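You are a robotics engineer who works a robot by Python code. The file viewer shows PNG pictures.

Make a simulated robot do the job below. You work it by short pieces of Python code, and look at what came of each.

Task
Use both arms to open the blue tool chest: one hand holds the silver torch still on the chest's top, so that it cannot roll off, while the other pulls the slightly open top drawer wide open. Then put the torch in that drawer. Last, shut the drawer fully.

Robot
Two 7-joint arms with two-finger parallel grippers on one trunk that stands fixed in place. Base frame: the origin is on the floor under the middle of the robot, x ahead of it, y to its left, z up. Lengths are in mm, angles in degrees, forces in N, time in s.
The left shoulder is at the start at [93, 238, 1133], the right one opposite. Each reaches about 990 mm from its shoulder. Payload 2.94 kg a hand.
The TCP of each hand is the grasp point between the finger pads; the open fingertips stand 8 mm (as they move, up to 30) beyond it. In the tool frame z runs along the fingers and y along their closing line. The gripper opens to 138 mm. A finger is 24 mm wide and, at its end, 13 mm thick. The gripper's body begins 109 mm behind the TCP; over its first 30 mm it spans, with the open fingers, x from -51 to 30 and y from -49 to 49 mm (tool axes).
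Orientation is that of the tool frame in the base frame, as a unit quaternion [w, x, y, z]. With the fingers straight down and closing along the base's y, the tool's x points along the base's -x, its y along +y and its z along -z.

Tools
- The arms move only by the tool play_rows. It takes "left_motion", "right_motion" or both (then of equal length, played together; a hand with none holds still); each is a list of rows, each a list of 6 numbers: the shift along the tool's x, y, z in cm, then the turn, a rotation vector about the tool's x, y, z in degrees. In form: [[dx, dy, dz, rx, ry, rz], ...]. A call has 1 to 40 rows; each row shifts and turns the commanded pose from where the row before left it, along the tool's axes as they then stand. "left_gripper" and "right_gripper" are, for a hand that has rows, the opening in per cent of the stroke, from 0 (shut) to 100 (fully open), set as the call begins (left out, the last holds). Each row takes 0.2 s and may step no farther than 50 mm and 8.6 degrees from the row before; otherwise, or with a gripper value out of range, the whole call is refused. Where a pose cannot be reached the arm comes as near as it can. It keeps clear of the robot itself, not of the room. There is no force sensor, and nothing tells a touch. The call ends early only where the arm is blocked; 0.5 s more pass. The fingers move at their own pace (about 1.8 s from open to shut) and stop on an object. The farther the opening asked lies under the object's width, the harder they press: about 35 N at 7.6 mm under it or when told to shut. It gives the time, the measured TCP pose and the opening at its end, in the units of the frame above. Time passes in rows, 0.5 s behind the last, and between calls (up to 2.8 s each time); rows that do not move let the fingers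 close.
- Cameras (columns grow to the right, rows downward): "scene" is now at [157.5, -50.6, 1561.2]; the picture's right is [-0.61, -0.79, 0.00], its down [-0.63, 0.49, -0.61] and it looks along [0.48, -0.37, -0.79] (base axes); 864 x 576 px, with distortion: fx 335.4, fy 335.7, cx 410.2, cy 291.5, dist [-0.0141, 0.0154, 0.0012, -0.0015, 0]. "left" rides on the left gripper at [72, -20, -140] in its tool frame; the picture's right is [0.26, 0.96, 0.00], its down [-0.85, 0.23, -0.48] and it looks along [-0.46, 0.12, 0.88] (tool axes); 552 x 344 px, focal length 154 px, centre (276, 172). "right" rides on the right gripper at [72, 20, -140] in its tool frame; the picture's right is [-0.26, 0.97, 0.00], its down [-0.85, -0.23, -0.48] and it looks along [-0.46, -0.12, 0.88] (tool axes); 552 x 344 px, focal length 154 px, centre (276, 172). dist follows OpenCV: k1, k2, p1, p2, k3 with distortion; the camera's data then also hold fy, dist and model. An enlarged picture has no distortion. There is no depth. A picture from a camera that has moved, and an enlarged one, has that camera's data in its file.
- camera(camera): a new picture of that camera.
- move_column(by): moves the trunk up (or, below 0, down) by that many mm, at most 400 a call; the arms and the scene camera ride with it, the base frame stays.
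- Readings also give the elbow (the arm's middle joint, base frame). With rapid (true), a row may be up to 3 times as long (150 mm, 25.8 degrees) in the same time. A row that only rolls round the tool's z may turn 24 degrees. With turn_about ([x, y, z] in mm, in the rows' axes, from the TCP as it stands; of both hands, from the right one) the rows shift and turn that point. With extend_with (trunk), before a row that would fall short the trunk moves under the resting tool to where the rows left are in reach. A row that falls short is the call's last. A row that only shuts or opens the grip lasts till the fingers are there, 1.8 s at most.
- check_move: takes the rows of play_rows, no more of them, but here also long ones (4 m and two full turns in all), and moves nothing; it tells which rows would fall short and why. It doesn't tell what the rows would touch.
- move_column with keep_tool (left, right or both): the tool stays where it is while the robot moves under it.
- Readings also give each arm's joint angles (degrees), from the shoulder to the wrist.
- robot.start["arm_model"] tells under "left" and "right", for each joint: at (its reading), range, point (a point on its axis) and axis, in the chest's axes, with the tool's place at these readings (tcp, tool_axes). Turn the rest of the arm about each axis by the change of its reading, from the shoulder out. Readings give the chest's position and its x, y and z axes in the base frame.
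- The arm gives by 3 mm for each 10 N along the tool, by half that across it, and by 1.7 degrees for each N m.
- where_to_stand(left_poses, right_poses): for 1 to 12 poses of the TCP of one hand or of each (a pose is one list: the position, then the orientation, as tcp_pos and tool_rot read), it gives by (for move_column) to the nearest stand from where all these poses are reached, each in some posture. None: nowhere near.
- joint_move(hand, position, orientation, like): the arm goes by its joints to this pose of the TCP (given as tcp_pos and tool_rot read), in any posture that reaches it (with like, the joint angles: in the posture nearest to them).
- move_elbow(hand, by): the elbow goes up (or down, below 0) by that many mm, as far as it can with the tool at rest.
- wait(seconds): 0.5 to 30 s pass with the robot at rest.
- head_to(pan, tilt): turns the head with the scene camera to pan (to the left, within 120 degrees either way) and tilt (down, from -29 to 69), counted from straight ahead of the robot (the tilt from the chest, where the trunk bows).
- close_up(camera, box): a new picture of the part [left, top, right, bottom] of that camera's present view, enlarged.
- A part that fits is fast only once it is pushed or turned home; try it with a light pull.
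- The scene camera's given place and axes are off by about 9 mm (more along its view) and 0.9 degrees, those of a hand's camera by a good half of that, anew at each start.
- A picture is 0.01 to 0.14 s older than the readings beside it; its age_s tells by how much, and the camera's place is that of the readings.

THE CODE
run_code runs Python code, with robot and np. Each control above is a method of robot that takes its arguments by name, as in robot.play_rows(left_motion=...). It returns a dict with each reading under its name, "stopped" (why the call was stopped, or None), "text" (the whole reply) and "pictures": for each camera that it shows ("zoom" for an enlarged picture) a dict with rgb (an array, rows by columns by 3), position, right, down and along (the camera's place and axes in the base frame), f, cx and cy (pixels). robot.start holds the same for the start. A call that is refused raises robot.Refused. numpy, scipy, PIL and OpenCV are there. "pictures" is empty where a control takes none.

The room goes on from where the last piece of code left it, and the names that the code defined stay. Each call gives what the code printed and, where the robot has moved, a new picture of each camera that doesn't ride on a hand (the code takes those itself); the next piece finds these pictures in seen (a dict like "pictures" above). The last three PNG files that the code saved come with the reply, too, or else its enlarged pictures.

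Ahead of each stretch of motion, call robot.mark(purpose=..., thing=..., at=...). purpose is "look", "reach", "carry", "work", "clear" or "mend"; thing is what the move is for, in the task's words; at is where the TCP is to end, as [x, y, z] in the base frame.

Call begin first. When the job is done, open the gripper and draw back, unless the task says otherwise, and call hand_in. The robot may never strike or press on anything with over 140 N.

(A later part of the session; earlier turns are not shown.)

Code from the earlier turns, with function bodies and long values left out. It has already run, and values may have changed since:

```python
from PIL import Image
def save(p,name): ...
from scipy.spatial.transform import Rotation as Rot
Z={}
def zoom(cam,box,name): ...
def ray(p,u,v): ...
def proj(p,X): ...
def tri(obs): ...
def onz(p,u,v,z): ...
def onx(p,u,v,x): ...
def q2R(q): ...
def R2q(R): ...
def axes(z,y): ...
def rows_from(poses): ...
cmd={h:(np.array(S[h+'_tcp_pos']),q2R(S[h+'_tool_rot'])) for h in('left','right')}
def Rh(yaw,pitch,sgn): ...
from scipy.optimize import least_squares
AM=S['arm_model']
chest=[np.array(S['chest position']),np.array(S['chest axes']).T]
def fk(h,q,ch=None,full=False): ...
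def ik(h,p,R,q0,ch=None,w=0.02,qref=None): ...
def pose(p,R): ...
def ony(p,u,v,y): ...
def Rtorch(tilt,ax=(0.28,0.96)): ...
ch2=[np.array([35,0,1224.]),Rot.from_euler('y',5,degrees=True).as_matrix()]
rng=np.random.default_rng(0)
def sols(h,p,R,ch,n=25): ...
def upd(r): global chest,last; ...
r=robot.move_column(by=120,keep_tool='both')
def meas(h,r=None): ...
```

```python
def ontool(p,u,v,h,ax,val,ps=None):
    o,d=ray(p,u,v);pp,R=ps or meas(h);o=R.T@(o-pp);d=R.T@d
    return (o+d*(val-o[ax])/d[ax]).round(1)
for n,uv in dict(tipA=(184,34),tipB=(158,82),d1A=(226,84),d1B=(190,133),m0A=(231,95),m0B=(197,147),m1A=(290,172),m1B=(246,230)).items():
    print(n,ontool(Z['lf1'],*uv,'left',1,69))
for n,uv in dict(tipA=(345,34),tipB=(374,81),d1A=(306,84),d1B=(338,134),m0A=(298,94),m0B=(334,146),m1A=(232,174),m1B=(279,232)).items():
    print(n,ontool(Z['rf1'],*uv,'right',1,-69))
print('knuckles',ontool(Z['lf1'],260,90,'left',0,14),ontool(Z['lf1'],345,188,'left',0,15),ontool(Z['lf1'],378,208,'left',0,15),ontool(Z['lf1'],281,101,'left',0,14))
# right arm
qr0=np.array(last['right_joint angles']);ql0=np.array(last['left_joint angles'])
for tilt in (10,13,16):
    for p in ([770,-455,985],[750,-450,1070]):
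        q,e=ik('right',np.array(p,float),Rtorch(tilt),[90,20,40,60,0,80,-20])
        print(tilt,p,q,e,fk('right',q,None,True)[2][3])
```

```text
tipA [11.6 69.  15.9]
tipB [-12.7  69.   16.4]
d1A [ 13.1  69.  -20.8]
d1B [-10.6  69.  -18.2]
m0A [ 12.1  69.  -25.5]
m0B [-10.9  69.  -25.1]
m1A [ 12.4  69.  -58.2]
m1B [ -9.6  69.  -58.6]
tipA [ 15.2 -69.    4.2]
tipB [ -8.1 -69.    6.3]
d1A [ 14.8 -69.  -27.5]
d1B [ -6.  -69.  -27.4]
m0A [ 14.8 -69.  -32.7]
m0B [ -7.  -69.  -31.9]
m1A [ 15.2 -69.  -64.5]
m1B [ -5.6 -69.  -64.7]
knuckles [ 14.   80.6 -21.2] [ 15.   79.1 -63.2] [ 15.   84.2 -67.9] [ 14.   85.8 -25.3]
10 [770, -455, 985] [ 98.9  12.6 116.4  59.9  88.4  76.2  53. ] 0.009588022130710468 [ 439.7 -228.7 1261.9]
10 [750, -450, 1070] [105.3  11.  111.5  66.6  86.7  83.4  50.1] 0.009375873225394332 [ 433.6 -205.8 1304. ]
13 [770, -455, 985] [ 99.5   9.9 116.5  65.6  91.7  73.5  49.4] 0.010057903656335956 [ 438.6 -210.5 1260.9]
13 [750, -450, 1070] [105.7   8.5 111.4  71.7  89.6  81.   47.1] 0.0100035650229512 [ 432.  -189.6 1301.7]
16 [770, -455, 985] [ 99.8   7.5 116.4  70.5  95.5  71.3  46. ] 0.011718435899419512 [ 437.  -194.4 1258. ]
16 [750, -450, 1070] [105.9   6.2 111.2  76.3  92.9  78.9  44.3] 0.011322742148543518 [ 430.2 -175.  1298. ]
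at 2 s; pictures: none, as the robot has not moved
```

```python
from scipy.spatial.transform import Slerp
def ease(n,a=0.25):
    t=(np.arange(n)+0.5)/n; v=np.minimum(1,np.minimum(t,1-t)/a); v=0.5-0.5*np.cos(np.pi*v)*1.0; v=v+0.12
    return np.r_[0,np.cumsum(v)/v.sum()]
def line(a,b,ss):
    sl=Slerp([0,1],Rot.from_matrix([a[1],b[1]]))
    return [(np.array(a[0])*(1-s)+np.array(b[0])*s,sl(min(1,max(0,s))).as_matrix()) for s in ss]
def stats(rows):
    a=np.array(rows);return len(rows),np.linalg.norm(a[:,:3],axis=1).max().round(2),np.linalg.norm(a[:,3:],axis=1).max().round(2)
YAW=70
RL=Rh(YAW,0,1)
gL=np.array([548,-80,898.]); preL=gL-RL[:,2]*115
qL,e=ik('left',preL,RL,[18,30,-40,95,-50,35,-12]);print(preL,qL,e)
for s in np.linspace(0,1,9):
    p,R,pts=fk('left',ql0*(1-s)+qL*s,None,True);print(round(s,2),p,R[:,2].round(2)*100,R[:,0].round(2)*100,pts[3],pts[5])
RT=Rtorch(12); gR=np.array([770,-455,985.]); preR=gR-RT[:,2]*85
ss=ease(30)
A=line(cmd['left'],(preL,RL),ss);B=line(cmd['right'],(preR,RT),ss)
ra,rb=rows_from(A),rows_from(B);print(stats(ra),stats(rb))
print(robot.check_move(left_motion=ra)['text']);print(robot.check_move(right_motion=rb)['text'])
q=ql0
for p,R in A[::3]:
    q,e=ik('left',p,R,q);print(p,R[:,2]*100,q,round(e,1))
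```

```text
[508.7  28.1 898. ] [ 10.4  34.7 -33.9  96.1 -46.8  36.2 -13.2] 0.0010417344682063664
0.0 [ 353.8  -10.4 1264.5] [  -0.    0. -100.] [-100.   -0.    0.] [ 385.3  321.9 1423.1] [ 353.9  -10.4 1521.4]
0.12 [ 359.1  -38.8 1219.7] [-22. -20. -96.] [-95. -19.  26.] [ 412.1  339.5 1346.1] [ 415.5   12.4 1465.1]
0.25 [ 365.9  -63.5 1185.2] [-39. -40. -83.] [-77. -35.  53.] [ 420.7  358.8 1264.9] [ 466.1   40.2 1397.8]
0.38 [ 379.6  -81.8 1157.1] [-48. -60. -64.] [-47. -44.  77.] [ 410.3  378.6 1183.5] [ 503.3   72.5 1321.2]
0.5 [ 402.9  -90.2 1129.3] [-47. -77. -42.] [ -7. -44.  89.] [ 381.4  397.6 1106. ] [ 524.6  108.5 1237.7]
0.62 [ 434.5  -85.4 1094.5] [-36. -91. -22.] [ 35. -35.  87.] [ 335.1  414.5 1036.3] [ 528.1  147.4 1149.9]
0.75 [ 468.9  -64.7 1046.2] [-17. -98.  -6.] [ 71. -16.  69.] [273.7 428.3 978.1] [ 512.3  188.1 1061.4]
0.88 [497.3 -26.8 980.7] [   8. -100.    2.] [92.  8. 37.] [200.1 437.8 934.3] [476.4 229.2 976. ]
1.0 [508.7  28.1 898. ] [ 34. -94.  -0.] [94. 34. -0.] [118.  442.4 907.3] [420.8 269.5 898. ]
(30, np.float64(1.72), np.float64(7.12)) (30, np.float64(2.51), np.float64(3.2))
left hand would fall short: row 15, 16, 17, 18, 19, 20, 21, 22, 23, 24, 25, 26, 27, 28 (row 15: joint 4 at its end (1 is at the shoulder); short by 15.0 mm and 6.0 degrees; another posture of the arm reaches the last pose; with extend_with the robot looks for a place from which the rows are in reach)
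every row is in reach
[ 354.4   -8.8 1266.1] [   0.    0. -100.] [114.8  43.1 -61.6  99.8 -59.8 104.1 -91.3] 0.0
[ 358.6   -7.8 1256. ] [  5.6   0.8 -99.8] [114.7  43.2 -61.6 102.  -62.7 103.5 -93.5] 0.0
[ 372.2   -4.5 1223.6] [ 23.5   1.3 -97.2] [114.1  43.6 -62.1 109.7 -72.4 100.8 -99.5] 0.0
[ 391.8    0.1 1176.8] [ 47.4  -3.7 -88. ] [ 112.5   44.6  -64.2  122.4  -88.    96.  -105.8] 0.0
[ 411.7    4.9 1129.4] [ 66.3 -14.9 -73.4] [ 109.7   45.7  -69.4  135.7 -107.9   91.6 -110. ] 0.0
[ 431.5    9.6 1082. ] [ 77.3 -30.9 -55.5] [ 144.5   32.7 -113.5  143.  -132.8   62.7  -82.4] 14.1
[ 451.4   14.4 1034.7] [ 78.8 -49.4 -36.7] [ 152.6  -22.  -139.7  143.  -159.7   87.8  -29.4] 26.4
[471.3  19.1 987.3] [ 70.8 -67.9 -19.6] [ 133.9  -22.  -146.   139.7 -163.   107.9  -50.7] 47.2
[490.9  23.8 940.5] [ 54.4 -83.6  -6.8] [ 126.8  -22.  -146.   133.2 -163.   110.6  -70. ] 111.0
[504.4  27.1 908.1] [ 39.4 -91.9  -1.1] [ 124.   -22.  -146.   129.6 -163.   109.1  -82.6] 158.8
[508.7  28.1 898. ] [ 34.2 -94.    0. ] [ 123.4  -22.  -146.   128.6 -163.   108.2  -86.5] 173.9
at 2 s; pictures: scene
```

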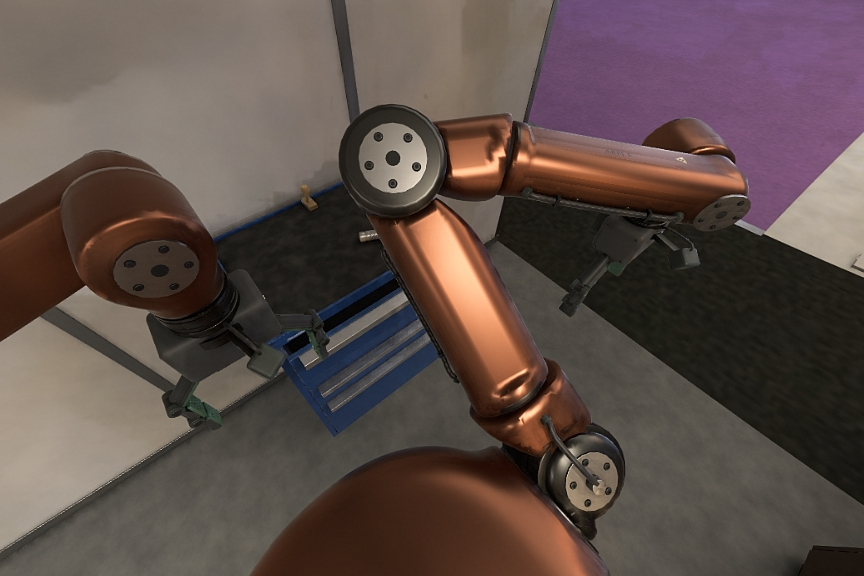

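```python
ss=ease(32)
A=[]
pa,Ra=fk('left',ql0);pb,Rb=fk('left',qL)
for s in ss:
    p,R=fk('left',ql0*(1-s)+qL*s)
    bulge=p-(pa*(1-s)+pb*s)
    c0=Rot.from_matrix(cmd['left'][1]@Ra.T).as_rotvec()*(1-s)+Rot.from_matrix(RL@Rb.T).as_rotvec()*s
    A.append((cmd['left'][0]*(1-s)+preL*s+0.45*bulge,Rot.from_rotvec(c0).as_matrix()@R))
B=line(cmd['right'],(preR,RT),ss)
ra,rb=rows_from(A),rows_from(B);print(stats(ra),stats(rb))
print(robot.check_move(left_motion=ra,right_motion=rb)['text'])
q=ql0
for p,R in A[::4]:
    q,e=ik('left',p,R,q);print(p,R[:,2]*100,q,round(e,1))
q=qr0
for p,R in B[::4]:
    q,e=ik('right',p,R,q);print(p,R[:,2]*100,q,round(e,1))
# is the rest (grip and pull) in reach from there?
rest=rows_from([A[-1],(gL,RL),(gL-[100,0,0],RL),(gL-[200,0,0],RL),(gL-[260,0,0],RL),(gL-[300,0,0],RL)])
print(robot.check_move(left_motion=ra+rest)['text'])
```

```text
(32, np.float64(2.06), np.float64(8.51)) (32, np.float64(2.35), np.float64(3.0))
every row is in reach
[ 354.4   -8.8 1266.1] [  -0.   -0. -100.] [114.8  43.1 -61.6  99.8 -59.8 104.1 -91.3] 0.0
[ 359.   -12.5 1249.8] [ -7.9  -6.7 -99.5] [110.9  44.2 -61.6 100.  -58.4 100.6 -89.2] 0.0
[ 372.9  -23.1 1202.6] [-30.  -28.6 -91. ] [ 98.2  47.5 -62.  100.3 -53.7  89.6 -82.8] 0.0
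[ 392.5  -32.3 1152.4] [-46.5 -54.5 -69.8] [ 82.8  50.6 -62.7 100.1 -46.5  76.9 -75.7] 0.0
[ 418.8  -34.9 1103.7] [-47.4 -77.3 -42.2] [ 67.4  52.5 -63.2  99.7 -37.6  64.8 -68.8] 0.0
[ 451.1  -27.7 1049.8] [-31.6 -93.4 -16.4] [ 52.2  52.9 -62.9  99.7 -27.3  52.7 -61.7] 0.0
[483.7  -8.3 985. ] [  -3.  -100.    -0.4] [ 37.1  51.9 -60.9 101.  -16.4  39.8 -54.3] 0.0
[504.4  17.9 920.3] [ 25.4 -96.7   1.7] [ 24.3  49.7 -57.2 103.2  -7.6  27.4 -47.8] 0.0
[508.7  28.1 898. ] [ 34.2 -94.   -0. ] [ 20.2  48.6 -55.6 104.1  -5.   23.  -45.8] 0.0
[ 191.5 -544.4 1196.9] [   0.    0. -100.] [129.7  22.   81.1 134.3  47.1  81.4  48. ] 0.0
[ 215.7 -540.3 1191.4] [   0.6   -0.8 -100. ] [129.3  19.5  83.9 134.4  49.2  81.5  47.9] 0.0
[ 291.5 -527.6 1174. ] [  2.7  -2.9 -99.9] [127.9  12.6  92.6 132.9  56.3  81.9  47.8] 0.0
[ 381.9 -512.4 1153.2] [  5.7  -4.9 -99.7] [126.    6.9 101.7 127.8  64.8  81.9  47.7] 0.0
[ 472.3 -497.2 1132.5] [  9.1  -6.3 -99.4] [123.5   3.9 108.7 119.3  71.9  81.3  47.3] 0.0
[ 562.6 -482.  1111.8] [ 12.6  -6.9 -99. ] [120.2   3.5 113.7 107.7  77.3  79.9  46.8] 0.0
[ 653.  -466.9 1091.1] [ 16.1  -6.8 -98.5] [115.8   5.5 116.7  92.5  80.8  78.4  46.8] 0.0
[ 728.9 -454.1 1073.7] [ 19.1  -6.1 -98. ] [110.8   9.5 117.9  75.6  82.4  77.4  48.1] 0.0
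[ 753.  -450.1 1068.1] [ 20.   -5.8 -97.8] [108.8  11.5 118.1  68.8  82.7  77.2  49.1] 0.0
every row is in reach
at 2 s; pictures: scene
```

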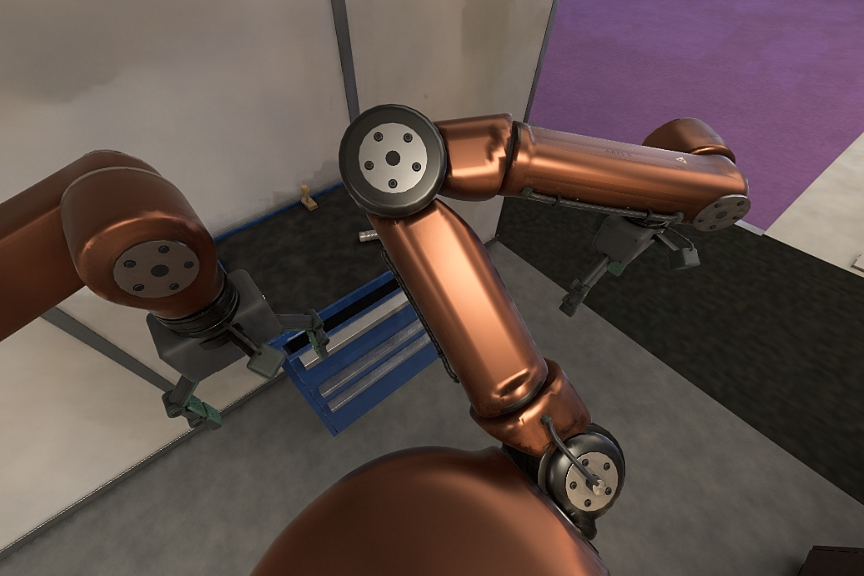

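```python
PS0={h:meas(h) for h in('left','right')}
zoom('left',[115,130,235,250],'lf2'); zoom('right',[320,130,440,250],'rf2')
robot.mark(purpose='reach',thing='silver torch (right hand) and top drawer handle (left hand)',at=[float(v) for v in preR])
r=robot.play_rows(left_motion=ra,right_motion=rb,left_gripper=48,right_gripper=45); upd(r)
cmd['left']=A[-1];cmd['right']=B[-1]
def cam(c,name,scale=2):
    p=robot.camera(camera=c)['pictures'][c];Z[name]=p
    im=Image.fromarray(p['rgb']);im.resize((im.width*scale,im.height*scale),Image.LANCZOS).save(name+'.png');return p
cam('left','L1');cam('right','R1')
PS1={h:meas(h) for h in('left','right')}
```

```text
lf2 (344, 552, 3) 439.9 565.5 120.4
rf2 (344, 552, 3) 439.9 -22.1 120.4
{'stopped': None, 'time_s': 9.2, 'left_tcp_pos': [507.6, 27.9, 896.3], 'left_tool_rot': [0.697, 0.696, 0.123, 0.122], 'left_grip_width': 66.0, 'left_joint angles': [20.9, 49.0, -57.2, 104.6, -1.3, 22.4, -49.2], 'left_elbow': [168.3, 504.4, 976.2], 'right_tcp_pos': [753.6, -448.6, 1069.3], 'right_tool_rot': [0.062, -0.598, 0.795, -0.083], 'right_grip_width': 61.6, 'right_joint angles': [108.5, 11.5, 117.9, 68.6, 83.0, 77.4, 48.9], 'right_elbow': [431.4, -199.9, 1322.6], "left joints allow a turn about the tool's z of": [170.0, -280.0], "right joints allow a turn about the tool's z of": [120.0, -230.0], 'trunk travel left (down, up)': [-395.0, 339.0], 'chest position': [21.3, 0.1, 1224.4], 'chest axes': [[0.9982, 0.0, -0.0594], [0.0, 1.0, -0.0001], [0.0594, 0.0001, 0.9982]], 'head pan, tilt': [-37.7, 52.6]}
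at 9 s; pictures: scene, rf2.png, L1.png, R1.png
```

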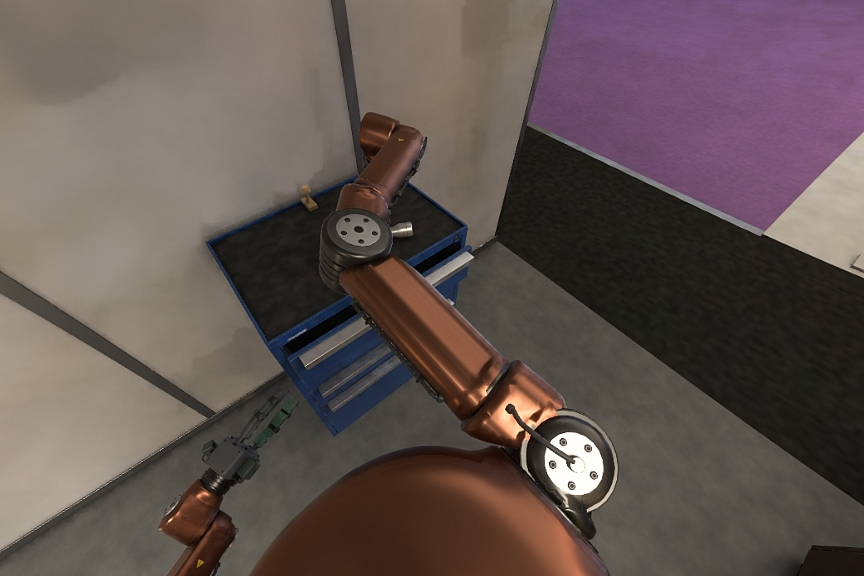

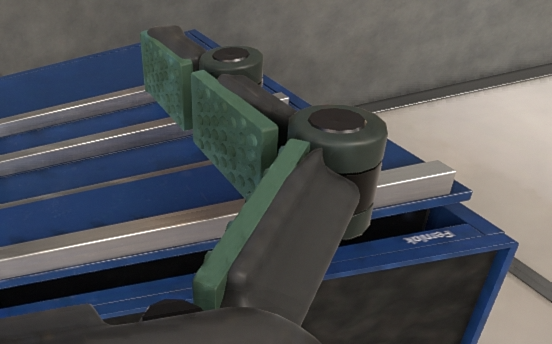

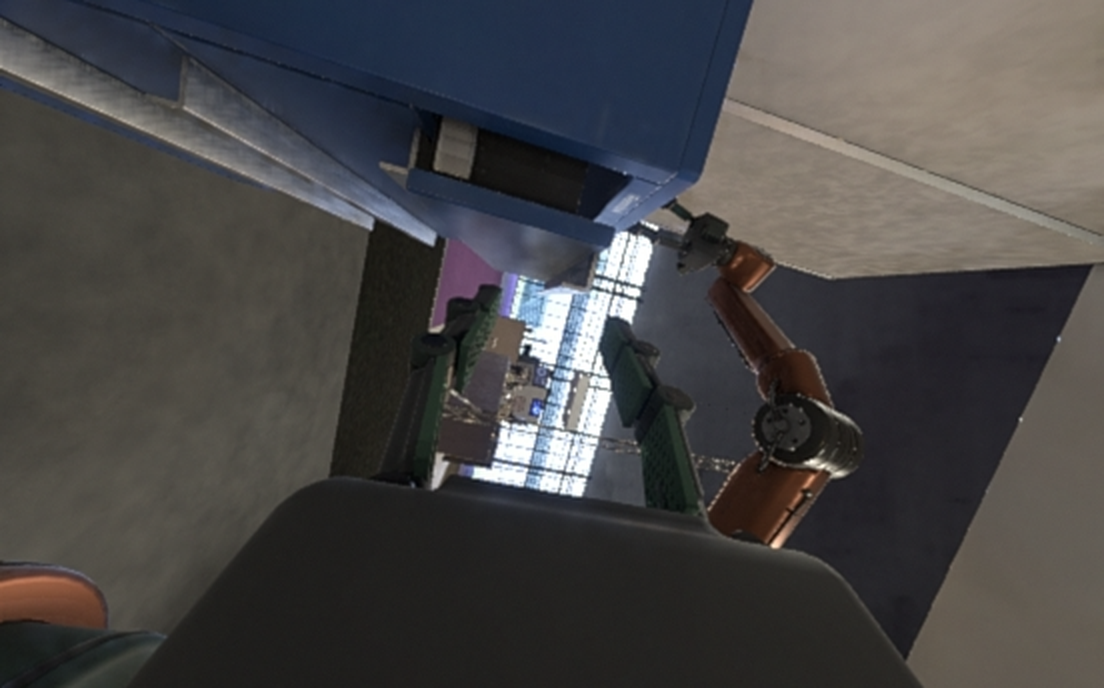

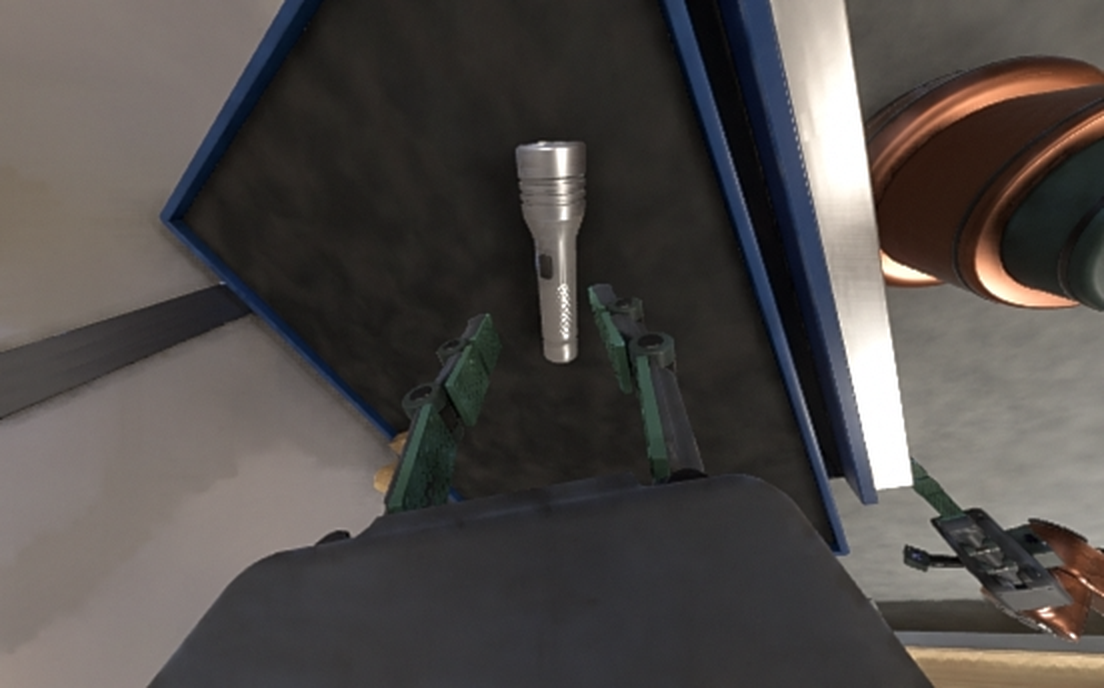

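```python
zoom('left',[240,95,340,175],'l5')
zoom('left',[170,45,370,170],'l6')
zoom('right',[225,60,335,190],'r5')
for n in ('l5','l6','r5'):
    Image.fromarray(Z[n]['rgb']).resize((1104,688),Image.LANCZOS).save(n+'.png')
```

```text
l5 (344, 552, 3) 659.9 215.8 331.1
l6 (344, 552, 3) 422.3 292.5 349.5
r5 (344, 552, 3) 406.1 265.4 296.4
at 9 s; pictures: l5.png, l6.png, r5.png
```

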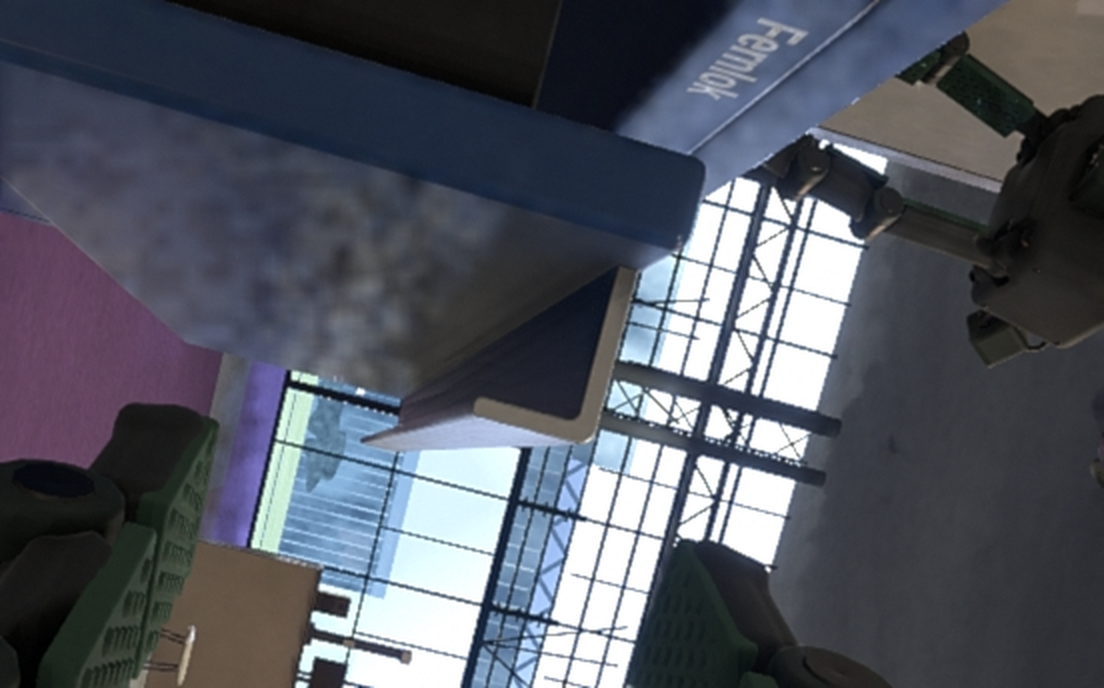

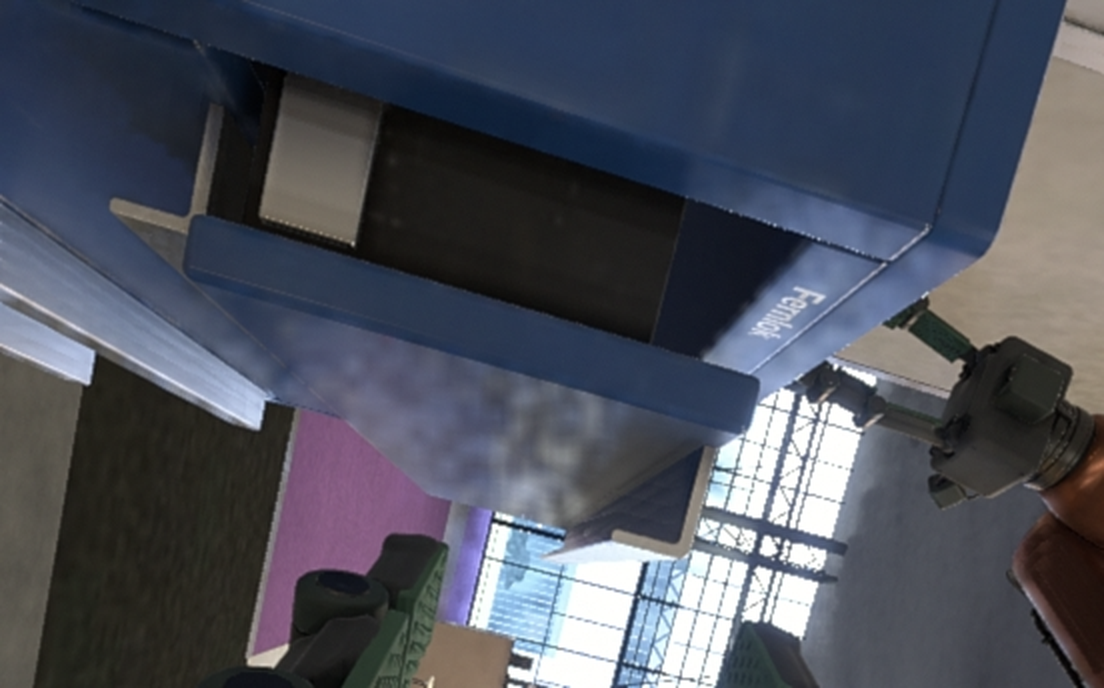

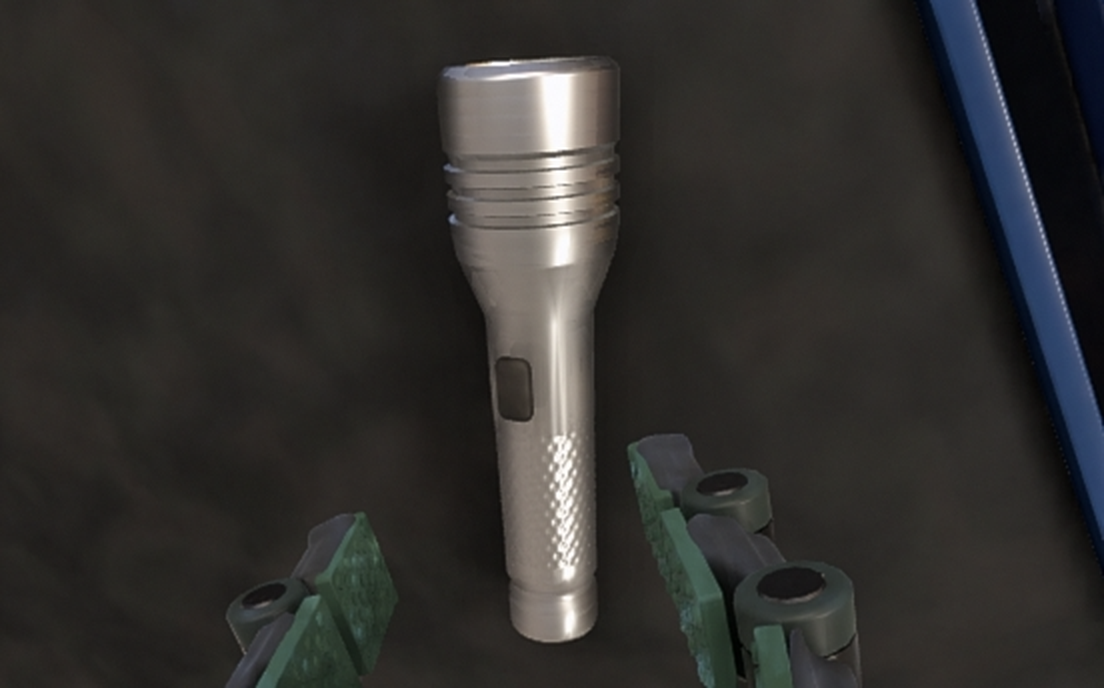

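```python
def zoom2(c,box,n):
    zoom(c,box,n)
    if c!='scene': Image.fromarray(Z[n]['rgb']).resize((1104,688),Image.LANCZOS).save(n+'.png')
zoom2('right',[385,225,480,285],'r6')
zoom2('right',[45,80,140,140],'r7')
zoom2('scene',[240,300,360,390],'s6')
```

```text
r6 (344, 552, 3) 879.9 -621.3 -303.9
r7 (344, 552, 3) 879.9 1328.1 527.5
s6 (576, 864, 3) 2147.5 1137.7 -54.0
at 9 s; pictures: r6.png, r7.png, s6.png
```

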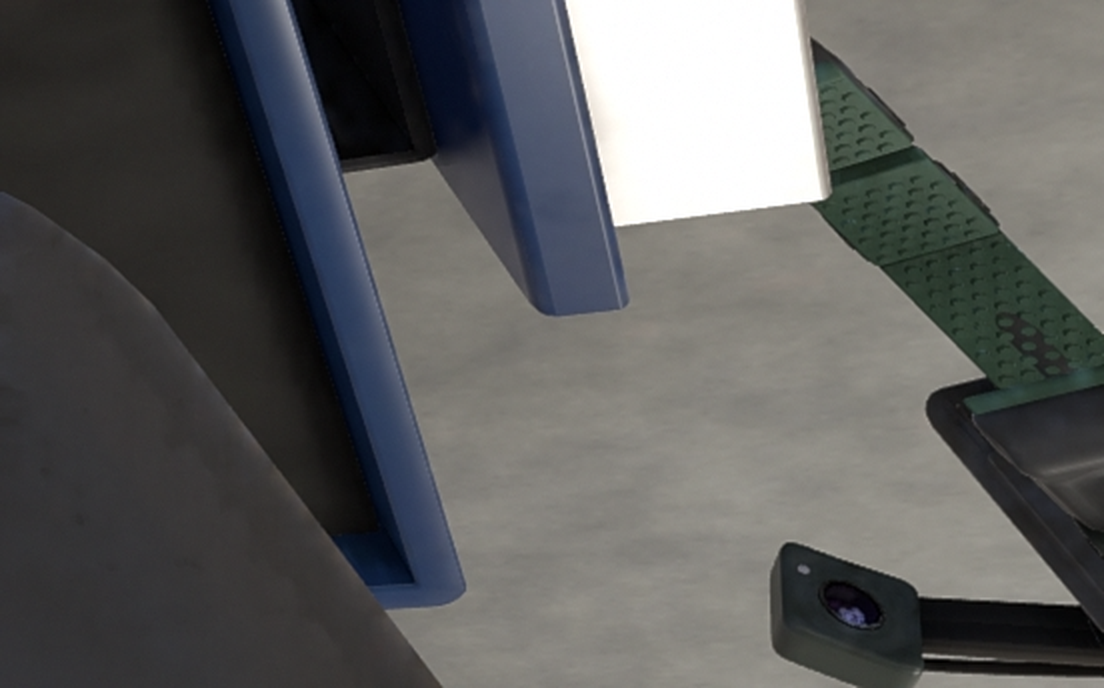

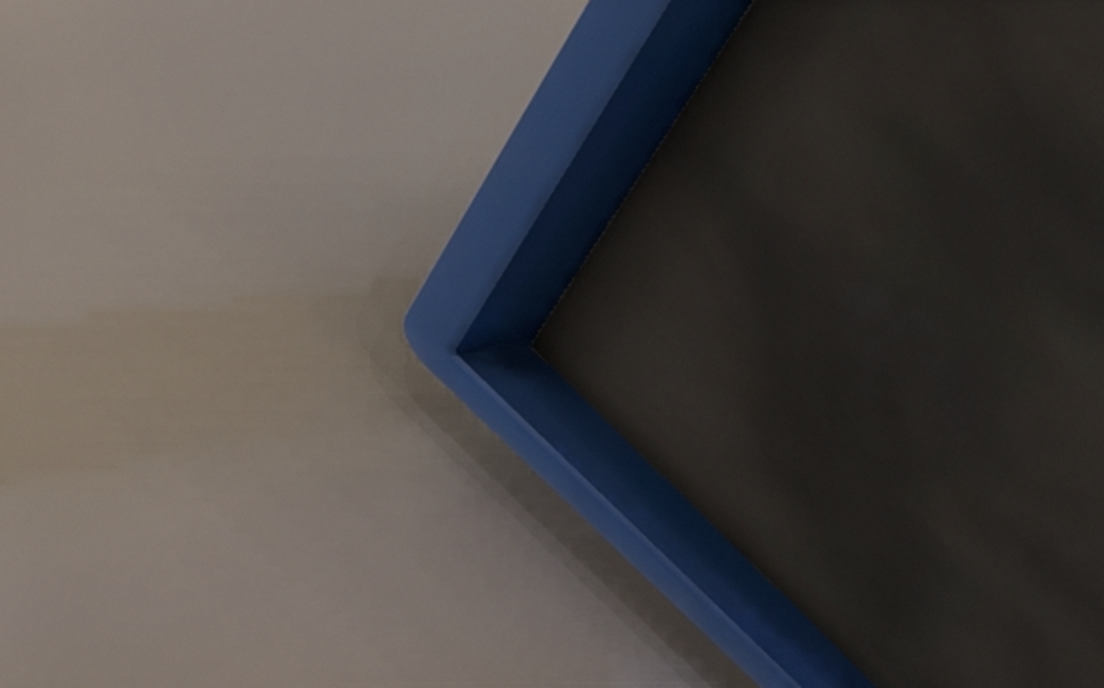

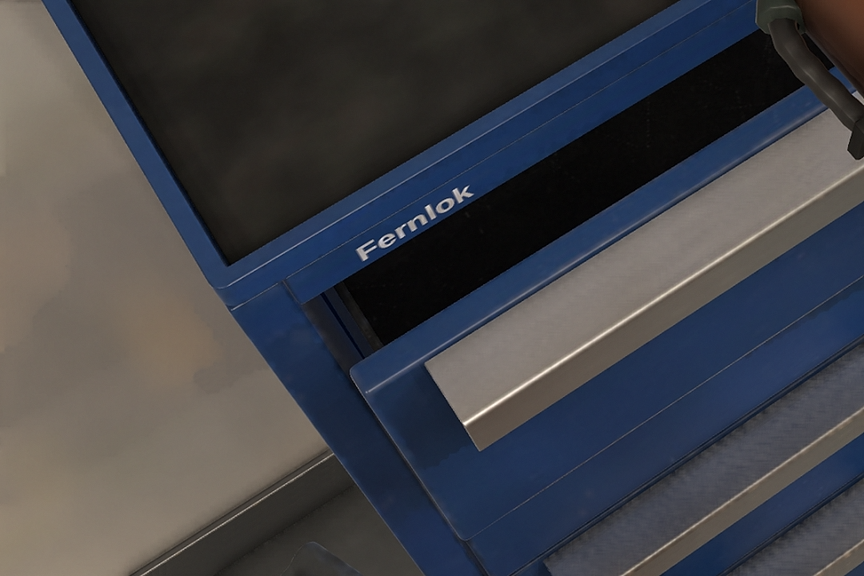

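```python
zoom2('scene',[375,195,495,285],'s7')
zoom2('scene',[190,170,340,270],'s8')
zoom2('left',[200,130,360,230],'l7')
```

```text
s7 (576, 864, 3) 2139.6 272.6 617.4
s8 (576, 864, 3) 1924.6 1265.5 699.3
l7 (344, 552, 3) 527.9 262.2 144.5
at 9 s; pictures: s7.png, s8.png, l7.png
```

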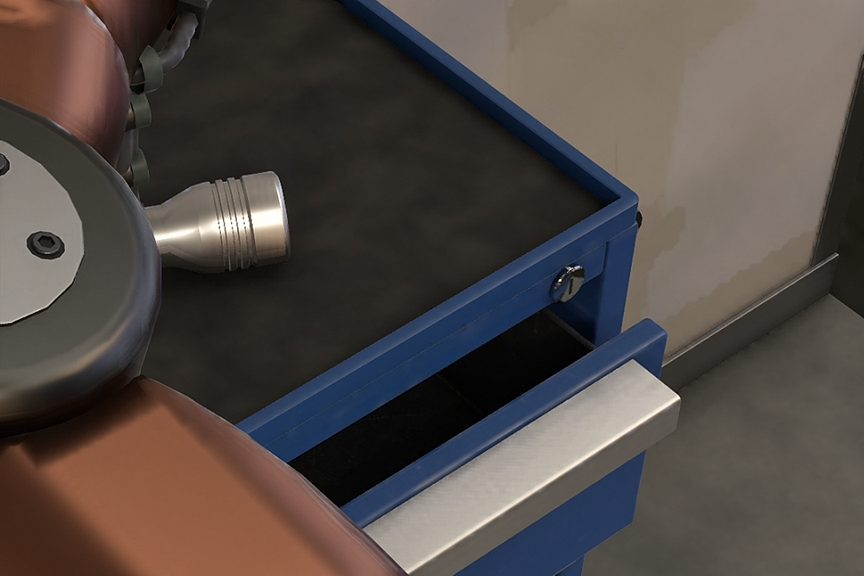

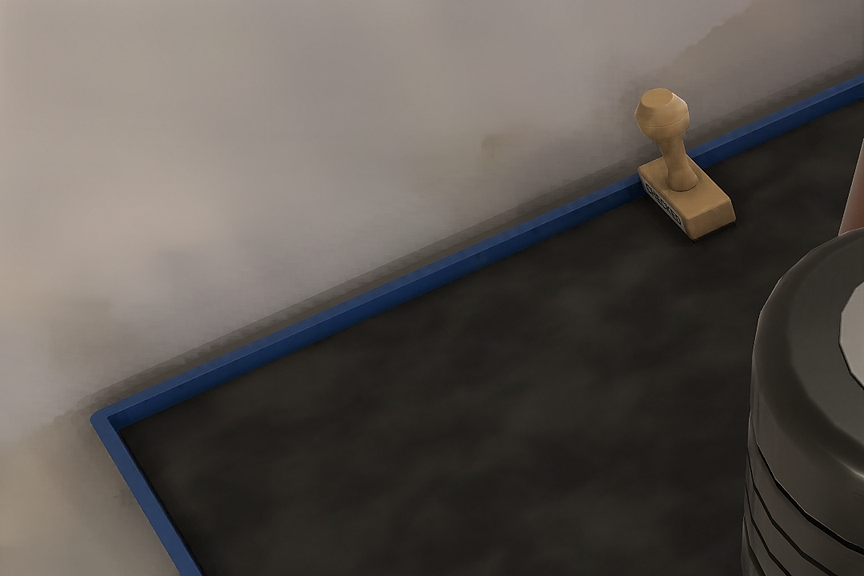

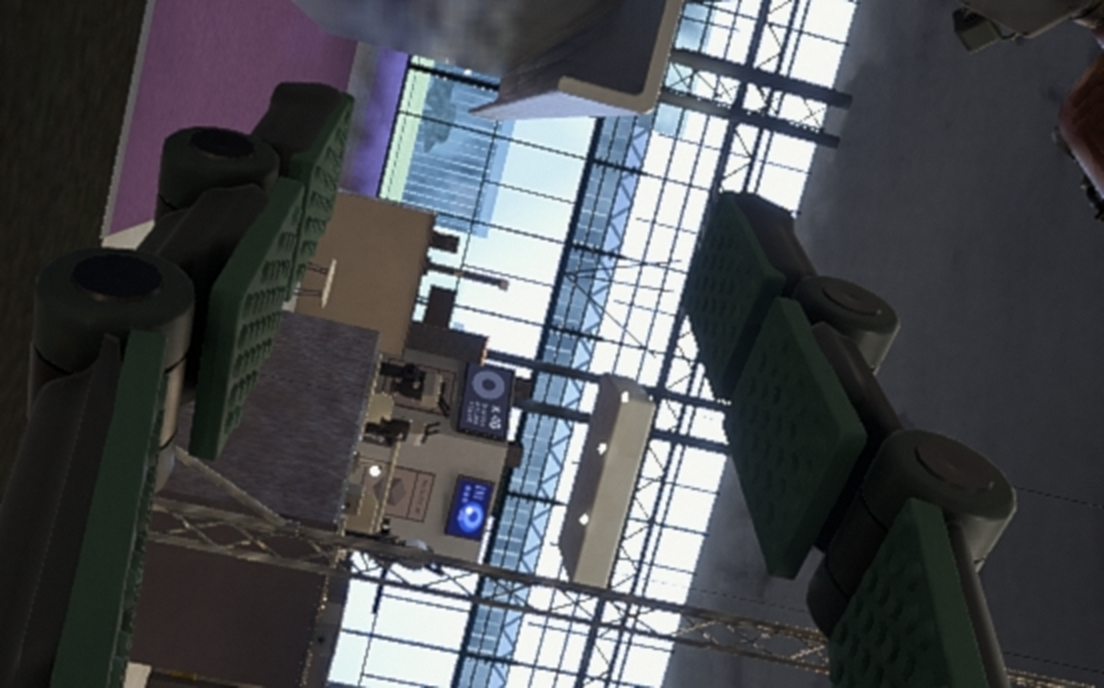

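```python
def H(u,v): return (u/2-0.25,v/2-0.25)
camof=lambda n:{'l':'left','r':'right','s':'scene'}[n[0].lower()]
OBS=[('iFL','s6',(228,266)),('iFL','r6',H(414,582)),('mFL','r6',H(380,534)),('iBL','s8',(106,416)),('mBL','s8',(118,430)),
('iFR','s7',(620,197)),('iBR','r7',H(457,351)),('mBR','r7',H(533,345)),
('oFL','l6',H(986,255)),('oFL','r6',H(468,600)),('oFL','rf2',(518,243)),('oFL','r2',(375,140)),('oFL','l2',(351,227)),
('oFR','l1',(88,106)),('oFR','s7',(639,197)),('oBR','l1',(194,323)),('oBR','r7',H(401,330)),('oBL','r2',(298,320)),('oBL','s8',(88,418)),
('hLtf','l5',H(593,445)),('hLtf','r6',H(830,199)),('hLtf','s6',(464,424)),('hLtf','s4',(420,337)),('hLtf','rf2',(457,173)),('hLtf','l2',(335,154)),
('hLtb','l5',H(638,271)),('hLtb','s6',(425,364)),('hLtb','s4',(340,207)),
('hLbf','l5',H(471,413)),('hLbf','s6',(479,451)),('hLbf','s4',(456,392)),('hLbf','rf2',(441,161)),
('hRtf','s7',(680,397)),('hRtf','l1',(141,46)),('hRtf','r1',(172,237)),('hRtb','s7',(632,359)),('hRtb','l1',(149,68)),('hRtb','r1',(178,258)),
('hRbf','s7',(676,430)),('hRbf','l5',H(362,440)),('hRbf','r1',(172,222))]
FO=[('lf1',PS0['left'],1,69,0,(184,34)),('lf1',PS0['left'],-1,69,0,(158,82)),('rf1',PS0['right'],1,-69,0,(345,34)),('rf1',PS0['right'],-1,-69,0,(374,81)),
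('rf2',PS0['right'],1,69,0,(141,33)),
('l7',PS1['left'],1,33,1,H(720,194)),('l7',PS1['left'],-1,33,1,H(681,298)),('l7',PS1['left'],1,-33,1,H(354,98)),
('r5',PS1['right'],1,-30.8,1,H(362,513)),('r5',PS1['right'],-1,-30.8,1,H(397,598)),('r5',PS1['right'],1,30.8,1,H(628,449))]
names=['x0','y0','zt','yaw','W','D','rim','rimh','hx','hy','hz','hd','hh','pw','t0','t1']
x0=np.array([630,-15,955,0,680,460,8,12,85,45,45,35,25,11,8,26.]+[0]*18)
def corr(p,c):
    Rc=np.column_stack([p['right'],p['down'],p['along']]);R2=Rc@Rot.from_rotvec(c[3:],degrees=True).as_matrix()
    q=dict(p);q['position']=p['position']+Rc@c[:3];q['right'],q['down'],q['along']=R2.T;return q
def model(x):
    g=dict(zip(names,x));W,D,rm=g['W'],g['D'],g['rim'];m={}
    for k,(a,b) in dict(FL=(0,0),FR=(0,1),BL=(1,0),BR=(1,1)).items():
        m['o'+k]=(a*D,-b*W,0);xi=D-rm if a else rm;yi=-(W-rm) if b else -rm
        m['i'+k]=(xi,yi,0);m['m'+k]=(xi,yi,-g['rimh'])
    for k,y in (('L',-g['hy']),('R',-W+g['hy'])):
        m['h'+k+'tf']=(-g['hx'],y,-g['hz']);m['h'+k+'tb']=(-g['hx']+g['hd'],y,-g['hz']);m['h'+k+'bf']=(-g['hx'],y,-g['hz']-g['hh'])
    Rz=Rot.from_euler('z',g['yaw'],degrees=True).as_matrix()
    return {k:Rz@np.array(v)+[g['x0'],g['y0'],g['zt']] for k,v in m.items()},g
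def cc(x): return {'left':x[16:22],'right':x[22:28],'scene':x[28:34]}
def res(x):
    m,g=model(x);C=cc(x);out=[]
    for k,n,uv in OBS:
        p=corr(Z[n],C[camof(n)]);d=np.linalg.norm(m[k]-p['position'])
        out+=list((proj(p,m[k])-uv)/p['f']*d/(1.2+d*0.0015))
    for n,(pp,R),sx,y,ti,uv in FO:
        p=corr(Z[n],C[camof(n)]);X=pp+R@np.array([sx*g['pw'],y,g['t1'] if ti else g['t0']]);d=np.linalg.norm(X-p['position'])
        out+=list((proj(p,X)-uv)/p['f']*d/1.0)
    out+=[(g['pw']-11)/1,(g['t0']-7.5)/1.5]
    for c,s in (('left',.6),('right',.6),('scene',1)):
        out+=list(C[c][:3]/(6*s))+list(C[c][3:]/(0.6*s))
    return np.array(out)
sol=least_squares(res,x0,loss='soft_l1');M,G=model(sol.x);CC=cc(sol.x)
sd=np.sqrt(np.diag(np.linalg.inv(sol.jac.T@sol.jac)))
print({k:(round(float(v),1),round(float(s),1)) for k,v,s in zip(names,sol.x,sd)});print(CC)
rr=res(sol.x);print([(o[0],o[1],rr[2*i:2*i+2].round(1).tolist()) for i,o in enumerate(OBS) if np.abs(rr[2*i:2*i+2]).max()>1.2]);print(rr[2*len(OBS):2*len(OBS)+22])
print({k:v.round(1).tolist() for k,v in M.items() if k[0] in 'hm'})
def C(n): return corr(Z[n],CC[camof(n)])
print('head',tri([(C('r5'),*H(530,62)),(C('s7'),279,215),(C('l3'),160,115)]))
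print('tail',tri([(C('r5'),*H(553,625)),(C('s3'),226,313)]))
print('button',tri([(C('r5'),*H(513,390)),(C('l3'),314,214)]))
```

```text
{'x0': (625.1, 0.9), 'y0': (-13.5, 1.3), 'zt': (968.9, 1.3), 'yaw': (0.2, 0.2), 'W': (673.2, 2.1), 'D': (456.2, 2.1), 'rim': (7.3, 0.7), 'rimh': (10.3, 1.0), 'hx': (83.8, 0.9), 'hy': (45.6, 1.1), 'hz': (42.1, 1.0), 'hd': (32.0, 1.1), 'hh': (22.3, 1.4), 'pw': (11.5, 0.4), 't0': (8.1, 1.3), 't1': (28.0, 1.9)}
{'left': array([-0.5,  2.3, -6.9,  0.1,  0.1,  0.1]), 'right': array([ 3.8,  1. , -6.5, -0.1,  0.4, -0.4]), 'scene': array([-4.4, -3.5,  0.7,  0.3, -0.2,  0.9])}
[('oFL', 'l2', [-0.4, -1.3]), ('hLtf', 'rf2', [0.3, -1.4]), ('hRbf', 'r1', [-0.1, 1.4])]
[-0.   2.   0.8  1.   1.1 -0.6 -0.8 -0.9 -0.  -0.3  0.  -1.  -0.6 -0.1  0.1 -0.6  0.4  0.8 -0.1  0.6 -0.4  0.5]
{'mFL': [632.5, -20.8, 958.7], 'mFR': [634.6, -679.4, 958.7], 'mBL': [1074.1, -19.4, 958.7], 'mBR': [1076.2, -678.0, 958.7], 'hLtf': [541.5, -59.3, 926.9], 'hLtb': [573.5, -59.2, 926.9], 'hLbf': [541.5, -59.3, 904.6], 'hRtf': [543.4, -641.4, 926.9], 'hRtb': [575.4, -641.3, 926.9], 'hRbf': [543.4, -641.4, 904.6]}
head (array([ 715.2, -531.5,  987.9]), [0.8, 2.5, 2.1])
tail (array([ 794.4, -390.1,  974.9]), [1.2, 1.2])
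button (array([ 757.4, -469.8,  993.5]), [0.4, 0.4])
at 9 s; pictures: none, as the robot has not moved
```

```python
FO_full=list(FO)
def run():
    s=least_squares(res,x0,loss='soft_l1');m,g=model(s.x);c=cc(s.x)
    sd=np.sqrt(np.diag(np.linalg.pinv(s.jac.T@s.jac)))
    print(round(s.cost,1),'mat',m['mFL'][2].round(1),'+-',sd[2].round(1),'h',m['hLtf'],m['hLbf'],c['left'],c['right'],round(g['t1'],1));return s
FO=[];run()
for off in (-1,0,1,2):
    FO=[(n,ps_,sx,y+np.sign(y)*off,ti,uv) for n,ps_,sx,y,ti,uv in FO_full];print(off,end=' ');run()
FO=FO_full
# torch from silhouette edges in the right camera
p=C('r5')
def width_at(a,b,z):
    o,d1=ray(p,*H(*a));o,d2=ray(p,*H(*b));dm=(d1+d2)/np.linalg.norm(d1+d2);t=(z-o[2])/dm[2]
    return (o+t*dm).round(1),round(2*t*np.tan(np.arccos(d1@d2)/2),1)
print('head',width_at((439,100),(619,92),982),'body',width_at((487,330),(594,326),978),width_at((498,470),(596,467),976),width_at((510,600),(598,598),974))
print('knurl start/end',onz(p,*H(545,435),988),onz(p,*H(552,585),986))
```

```text
13.8 mat 957.3 +- 2.0 h [542.  -60.  925.3] [542. -60. 903.] [-0.8  0.3 -3.2  0.1 -0.   0. ] [ 4.6 -0.4 -5.4 -0.2  0.3 -0.4] 58.9
-1 21.6 mat 958.1 +- 1.3 h [541.2 -59.5 926.5] [541.2 -59.5 904.4] [-0.6  2.8 -5.4  0.2  0.1  0.1] [ 3.8  1.2 -5.1 -0.1  0.4 -0.5] 26.5
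0 19.9 mat 958.7 +- 1.3 h [541.5 -59.3 926.9] [541.5 -59.3 904.6] [-0.5  2.3 -6.9  0.1  0.1  0.1] [ 3.8  1.  -6.5 -0.1  0.4 -0.4] 28.0
1 20.8 mat 959.2 +- 1.3 h [541.7 -59.3 927.3] [541.7 -59.3 904.8] [-0.4  1.8 -8.2  0.1  0.1  0.2] [ 3.9  0.6 -7.9 -0.1  0.3 -0.3] 29.8
2 24.3 mat 959.7 +- 1.4 h [541.9 -59.3 927.7] [541.9 -59.3 905.1] [ 0.1  1.3 -8.9  0.   0.1  0.3] [ 4.   0.2 -9.1 -0.1  0.2 -0.2] 31.5
head (array([ 720.6, -527. ,  982. ]), np.float64(43.2)) body (array([ 747.1, -478.4,  978. ]), np.float64(29.9)) (array([ 767.5, -440.8,  976. ]), np.float64(30.3)) (array([ 790.4, -397.9,  974. ]), np.float64(30.1))
knurl start/end [ 758.3 -453.2  988. ] [ 782.6 -408.3  986. ]
at 9 s; pictures: none, as the robot has not moved
```

```python
def blend(a,b,ss,k=0.6):
    # the part along the final tool z runs the whole time, the side shift and the turn end early
    z=b[1][:,2];d=np.array(b[0])-a[0];dz=z*(d@z);dl=d-dz
    sl=Slerp([0,1],Rot.from_matrix([a[1],b[1]]));out=[]
    for s in ss:
        u=min(1,s/k);u=1-(1-u)**1.6
        out.append((a[0]+dz*s+dl*u,sl(u).as_matrix()))
    return out
tax=np.array([0.49,0.872,0]);tax/=np.linalg.norm(tax)
axp=np.array([766.3,-440.8,976.4])
RT=Rtorch(10,tax[:2]); gR=axp-20.5*RT[:,2]
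gL=np.array([542.4,-79.3,915.5])
ss=ease(12,0.35)
A=blend(meas('left'),(gL,RL),ss);B=blend(meas('right'),(gR,RT),ss)
ra,rb=rows_from(A),rows_from(B);print(gR,stats(ra),stats(rb))
t=robot.check_move(left_motion=ra,right_motion=rb)['text'];print(t)
if t.startswith('every'):
    robot.mark(purpose='reach',thing='silver torch (right hand) and top drawer handle (left hand)',at=[float(v) for v in gR])
    r=robot.play_rows(left_motion=ra,right_motion=rb,right_gripper=37); upd(r)
    PS2={h:meas(h) for h in('left','right')}
    zoom2('left',[200,110,360,220],'l8');zoom2('right',[200,70,350,220],'r8')
```

```text
[ 763.2 -439.1  996.6] (12, np.float64(1.42), np.float64(0.03)) (12, np.float64(0.93), np.float64(3.18))
every row is in reach
{'stopped': None, 'time_s': 12.0, 'left_tcp_pos': [541.8, -79.5, 914.8], 'left_tool_rot': [0.697, 0.696, 0.123, 0.122], 'left_grip_width': 66.0, 'left_joint angles': [29.8, 36.6, -60.7, 99.9, -2.7, 12.4, -47.1], 'left_elbow': [230.2, 435.3, 950.3], 'right_tcp_pos': [761.0, -439.6, 995.8], 'right_tool_rot': [0.044, -0.503, 0.86, -0.077], 'right_grip_width': 50.6, 'right_joint angles': [102.0, 9.6, 118.2, 64.6, 84.6, 74.1, 65.8], 'right_elbow': [436.2, -200.2, 1277.5], "left joints allow a turn about the tool's z of": [170.0, -290.0], "right joints allow a turn about the tool's z of": [100.0, -240.0], 'trunk travel left (down, up)': [-395.0, 339.0], 'chest position': [21.4, 0.0, 1224.4], 'chest axes': [[0.9982, 0.0, -0.0594], [0.0, 1.0, 0.0], [0.0594, 0.0, 0.9982]], 'head pan, tilt': [-37.7, 52.6]}
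l8 (344, 552, 3) 479.9 263.5 193.9
r8 (344, 552, 3) 351.9 278.3 233.9
at 12 s; pictures: scene, l8.png, r8.png
```

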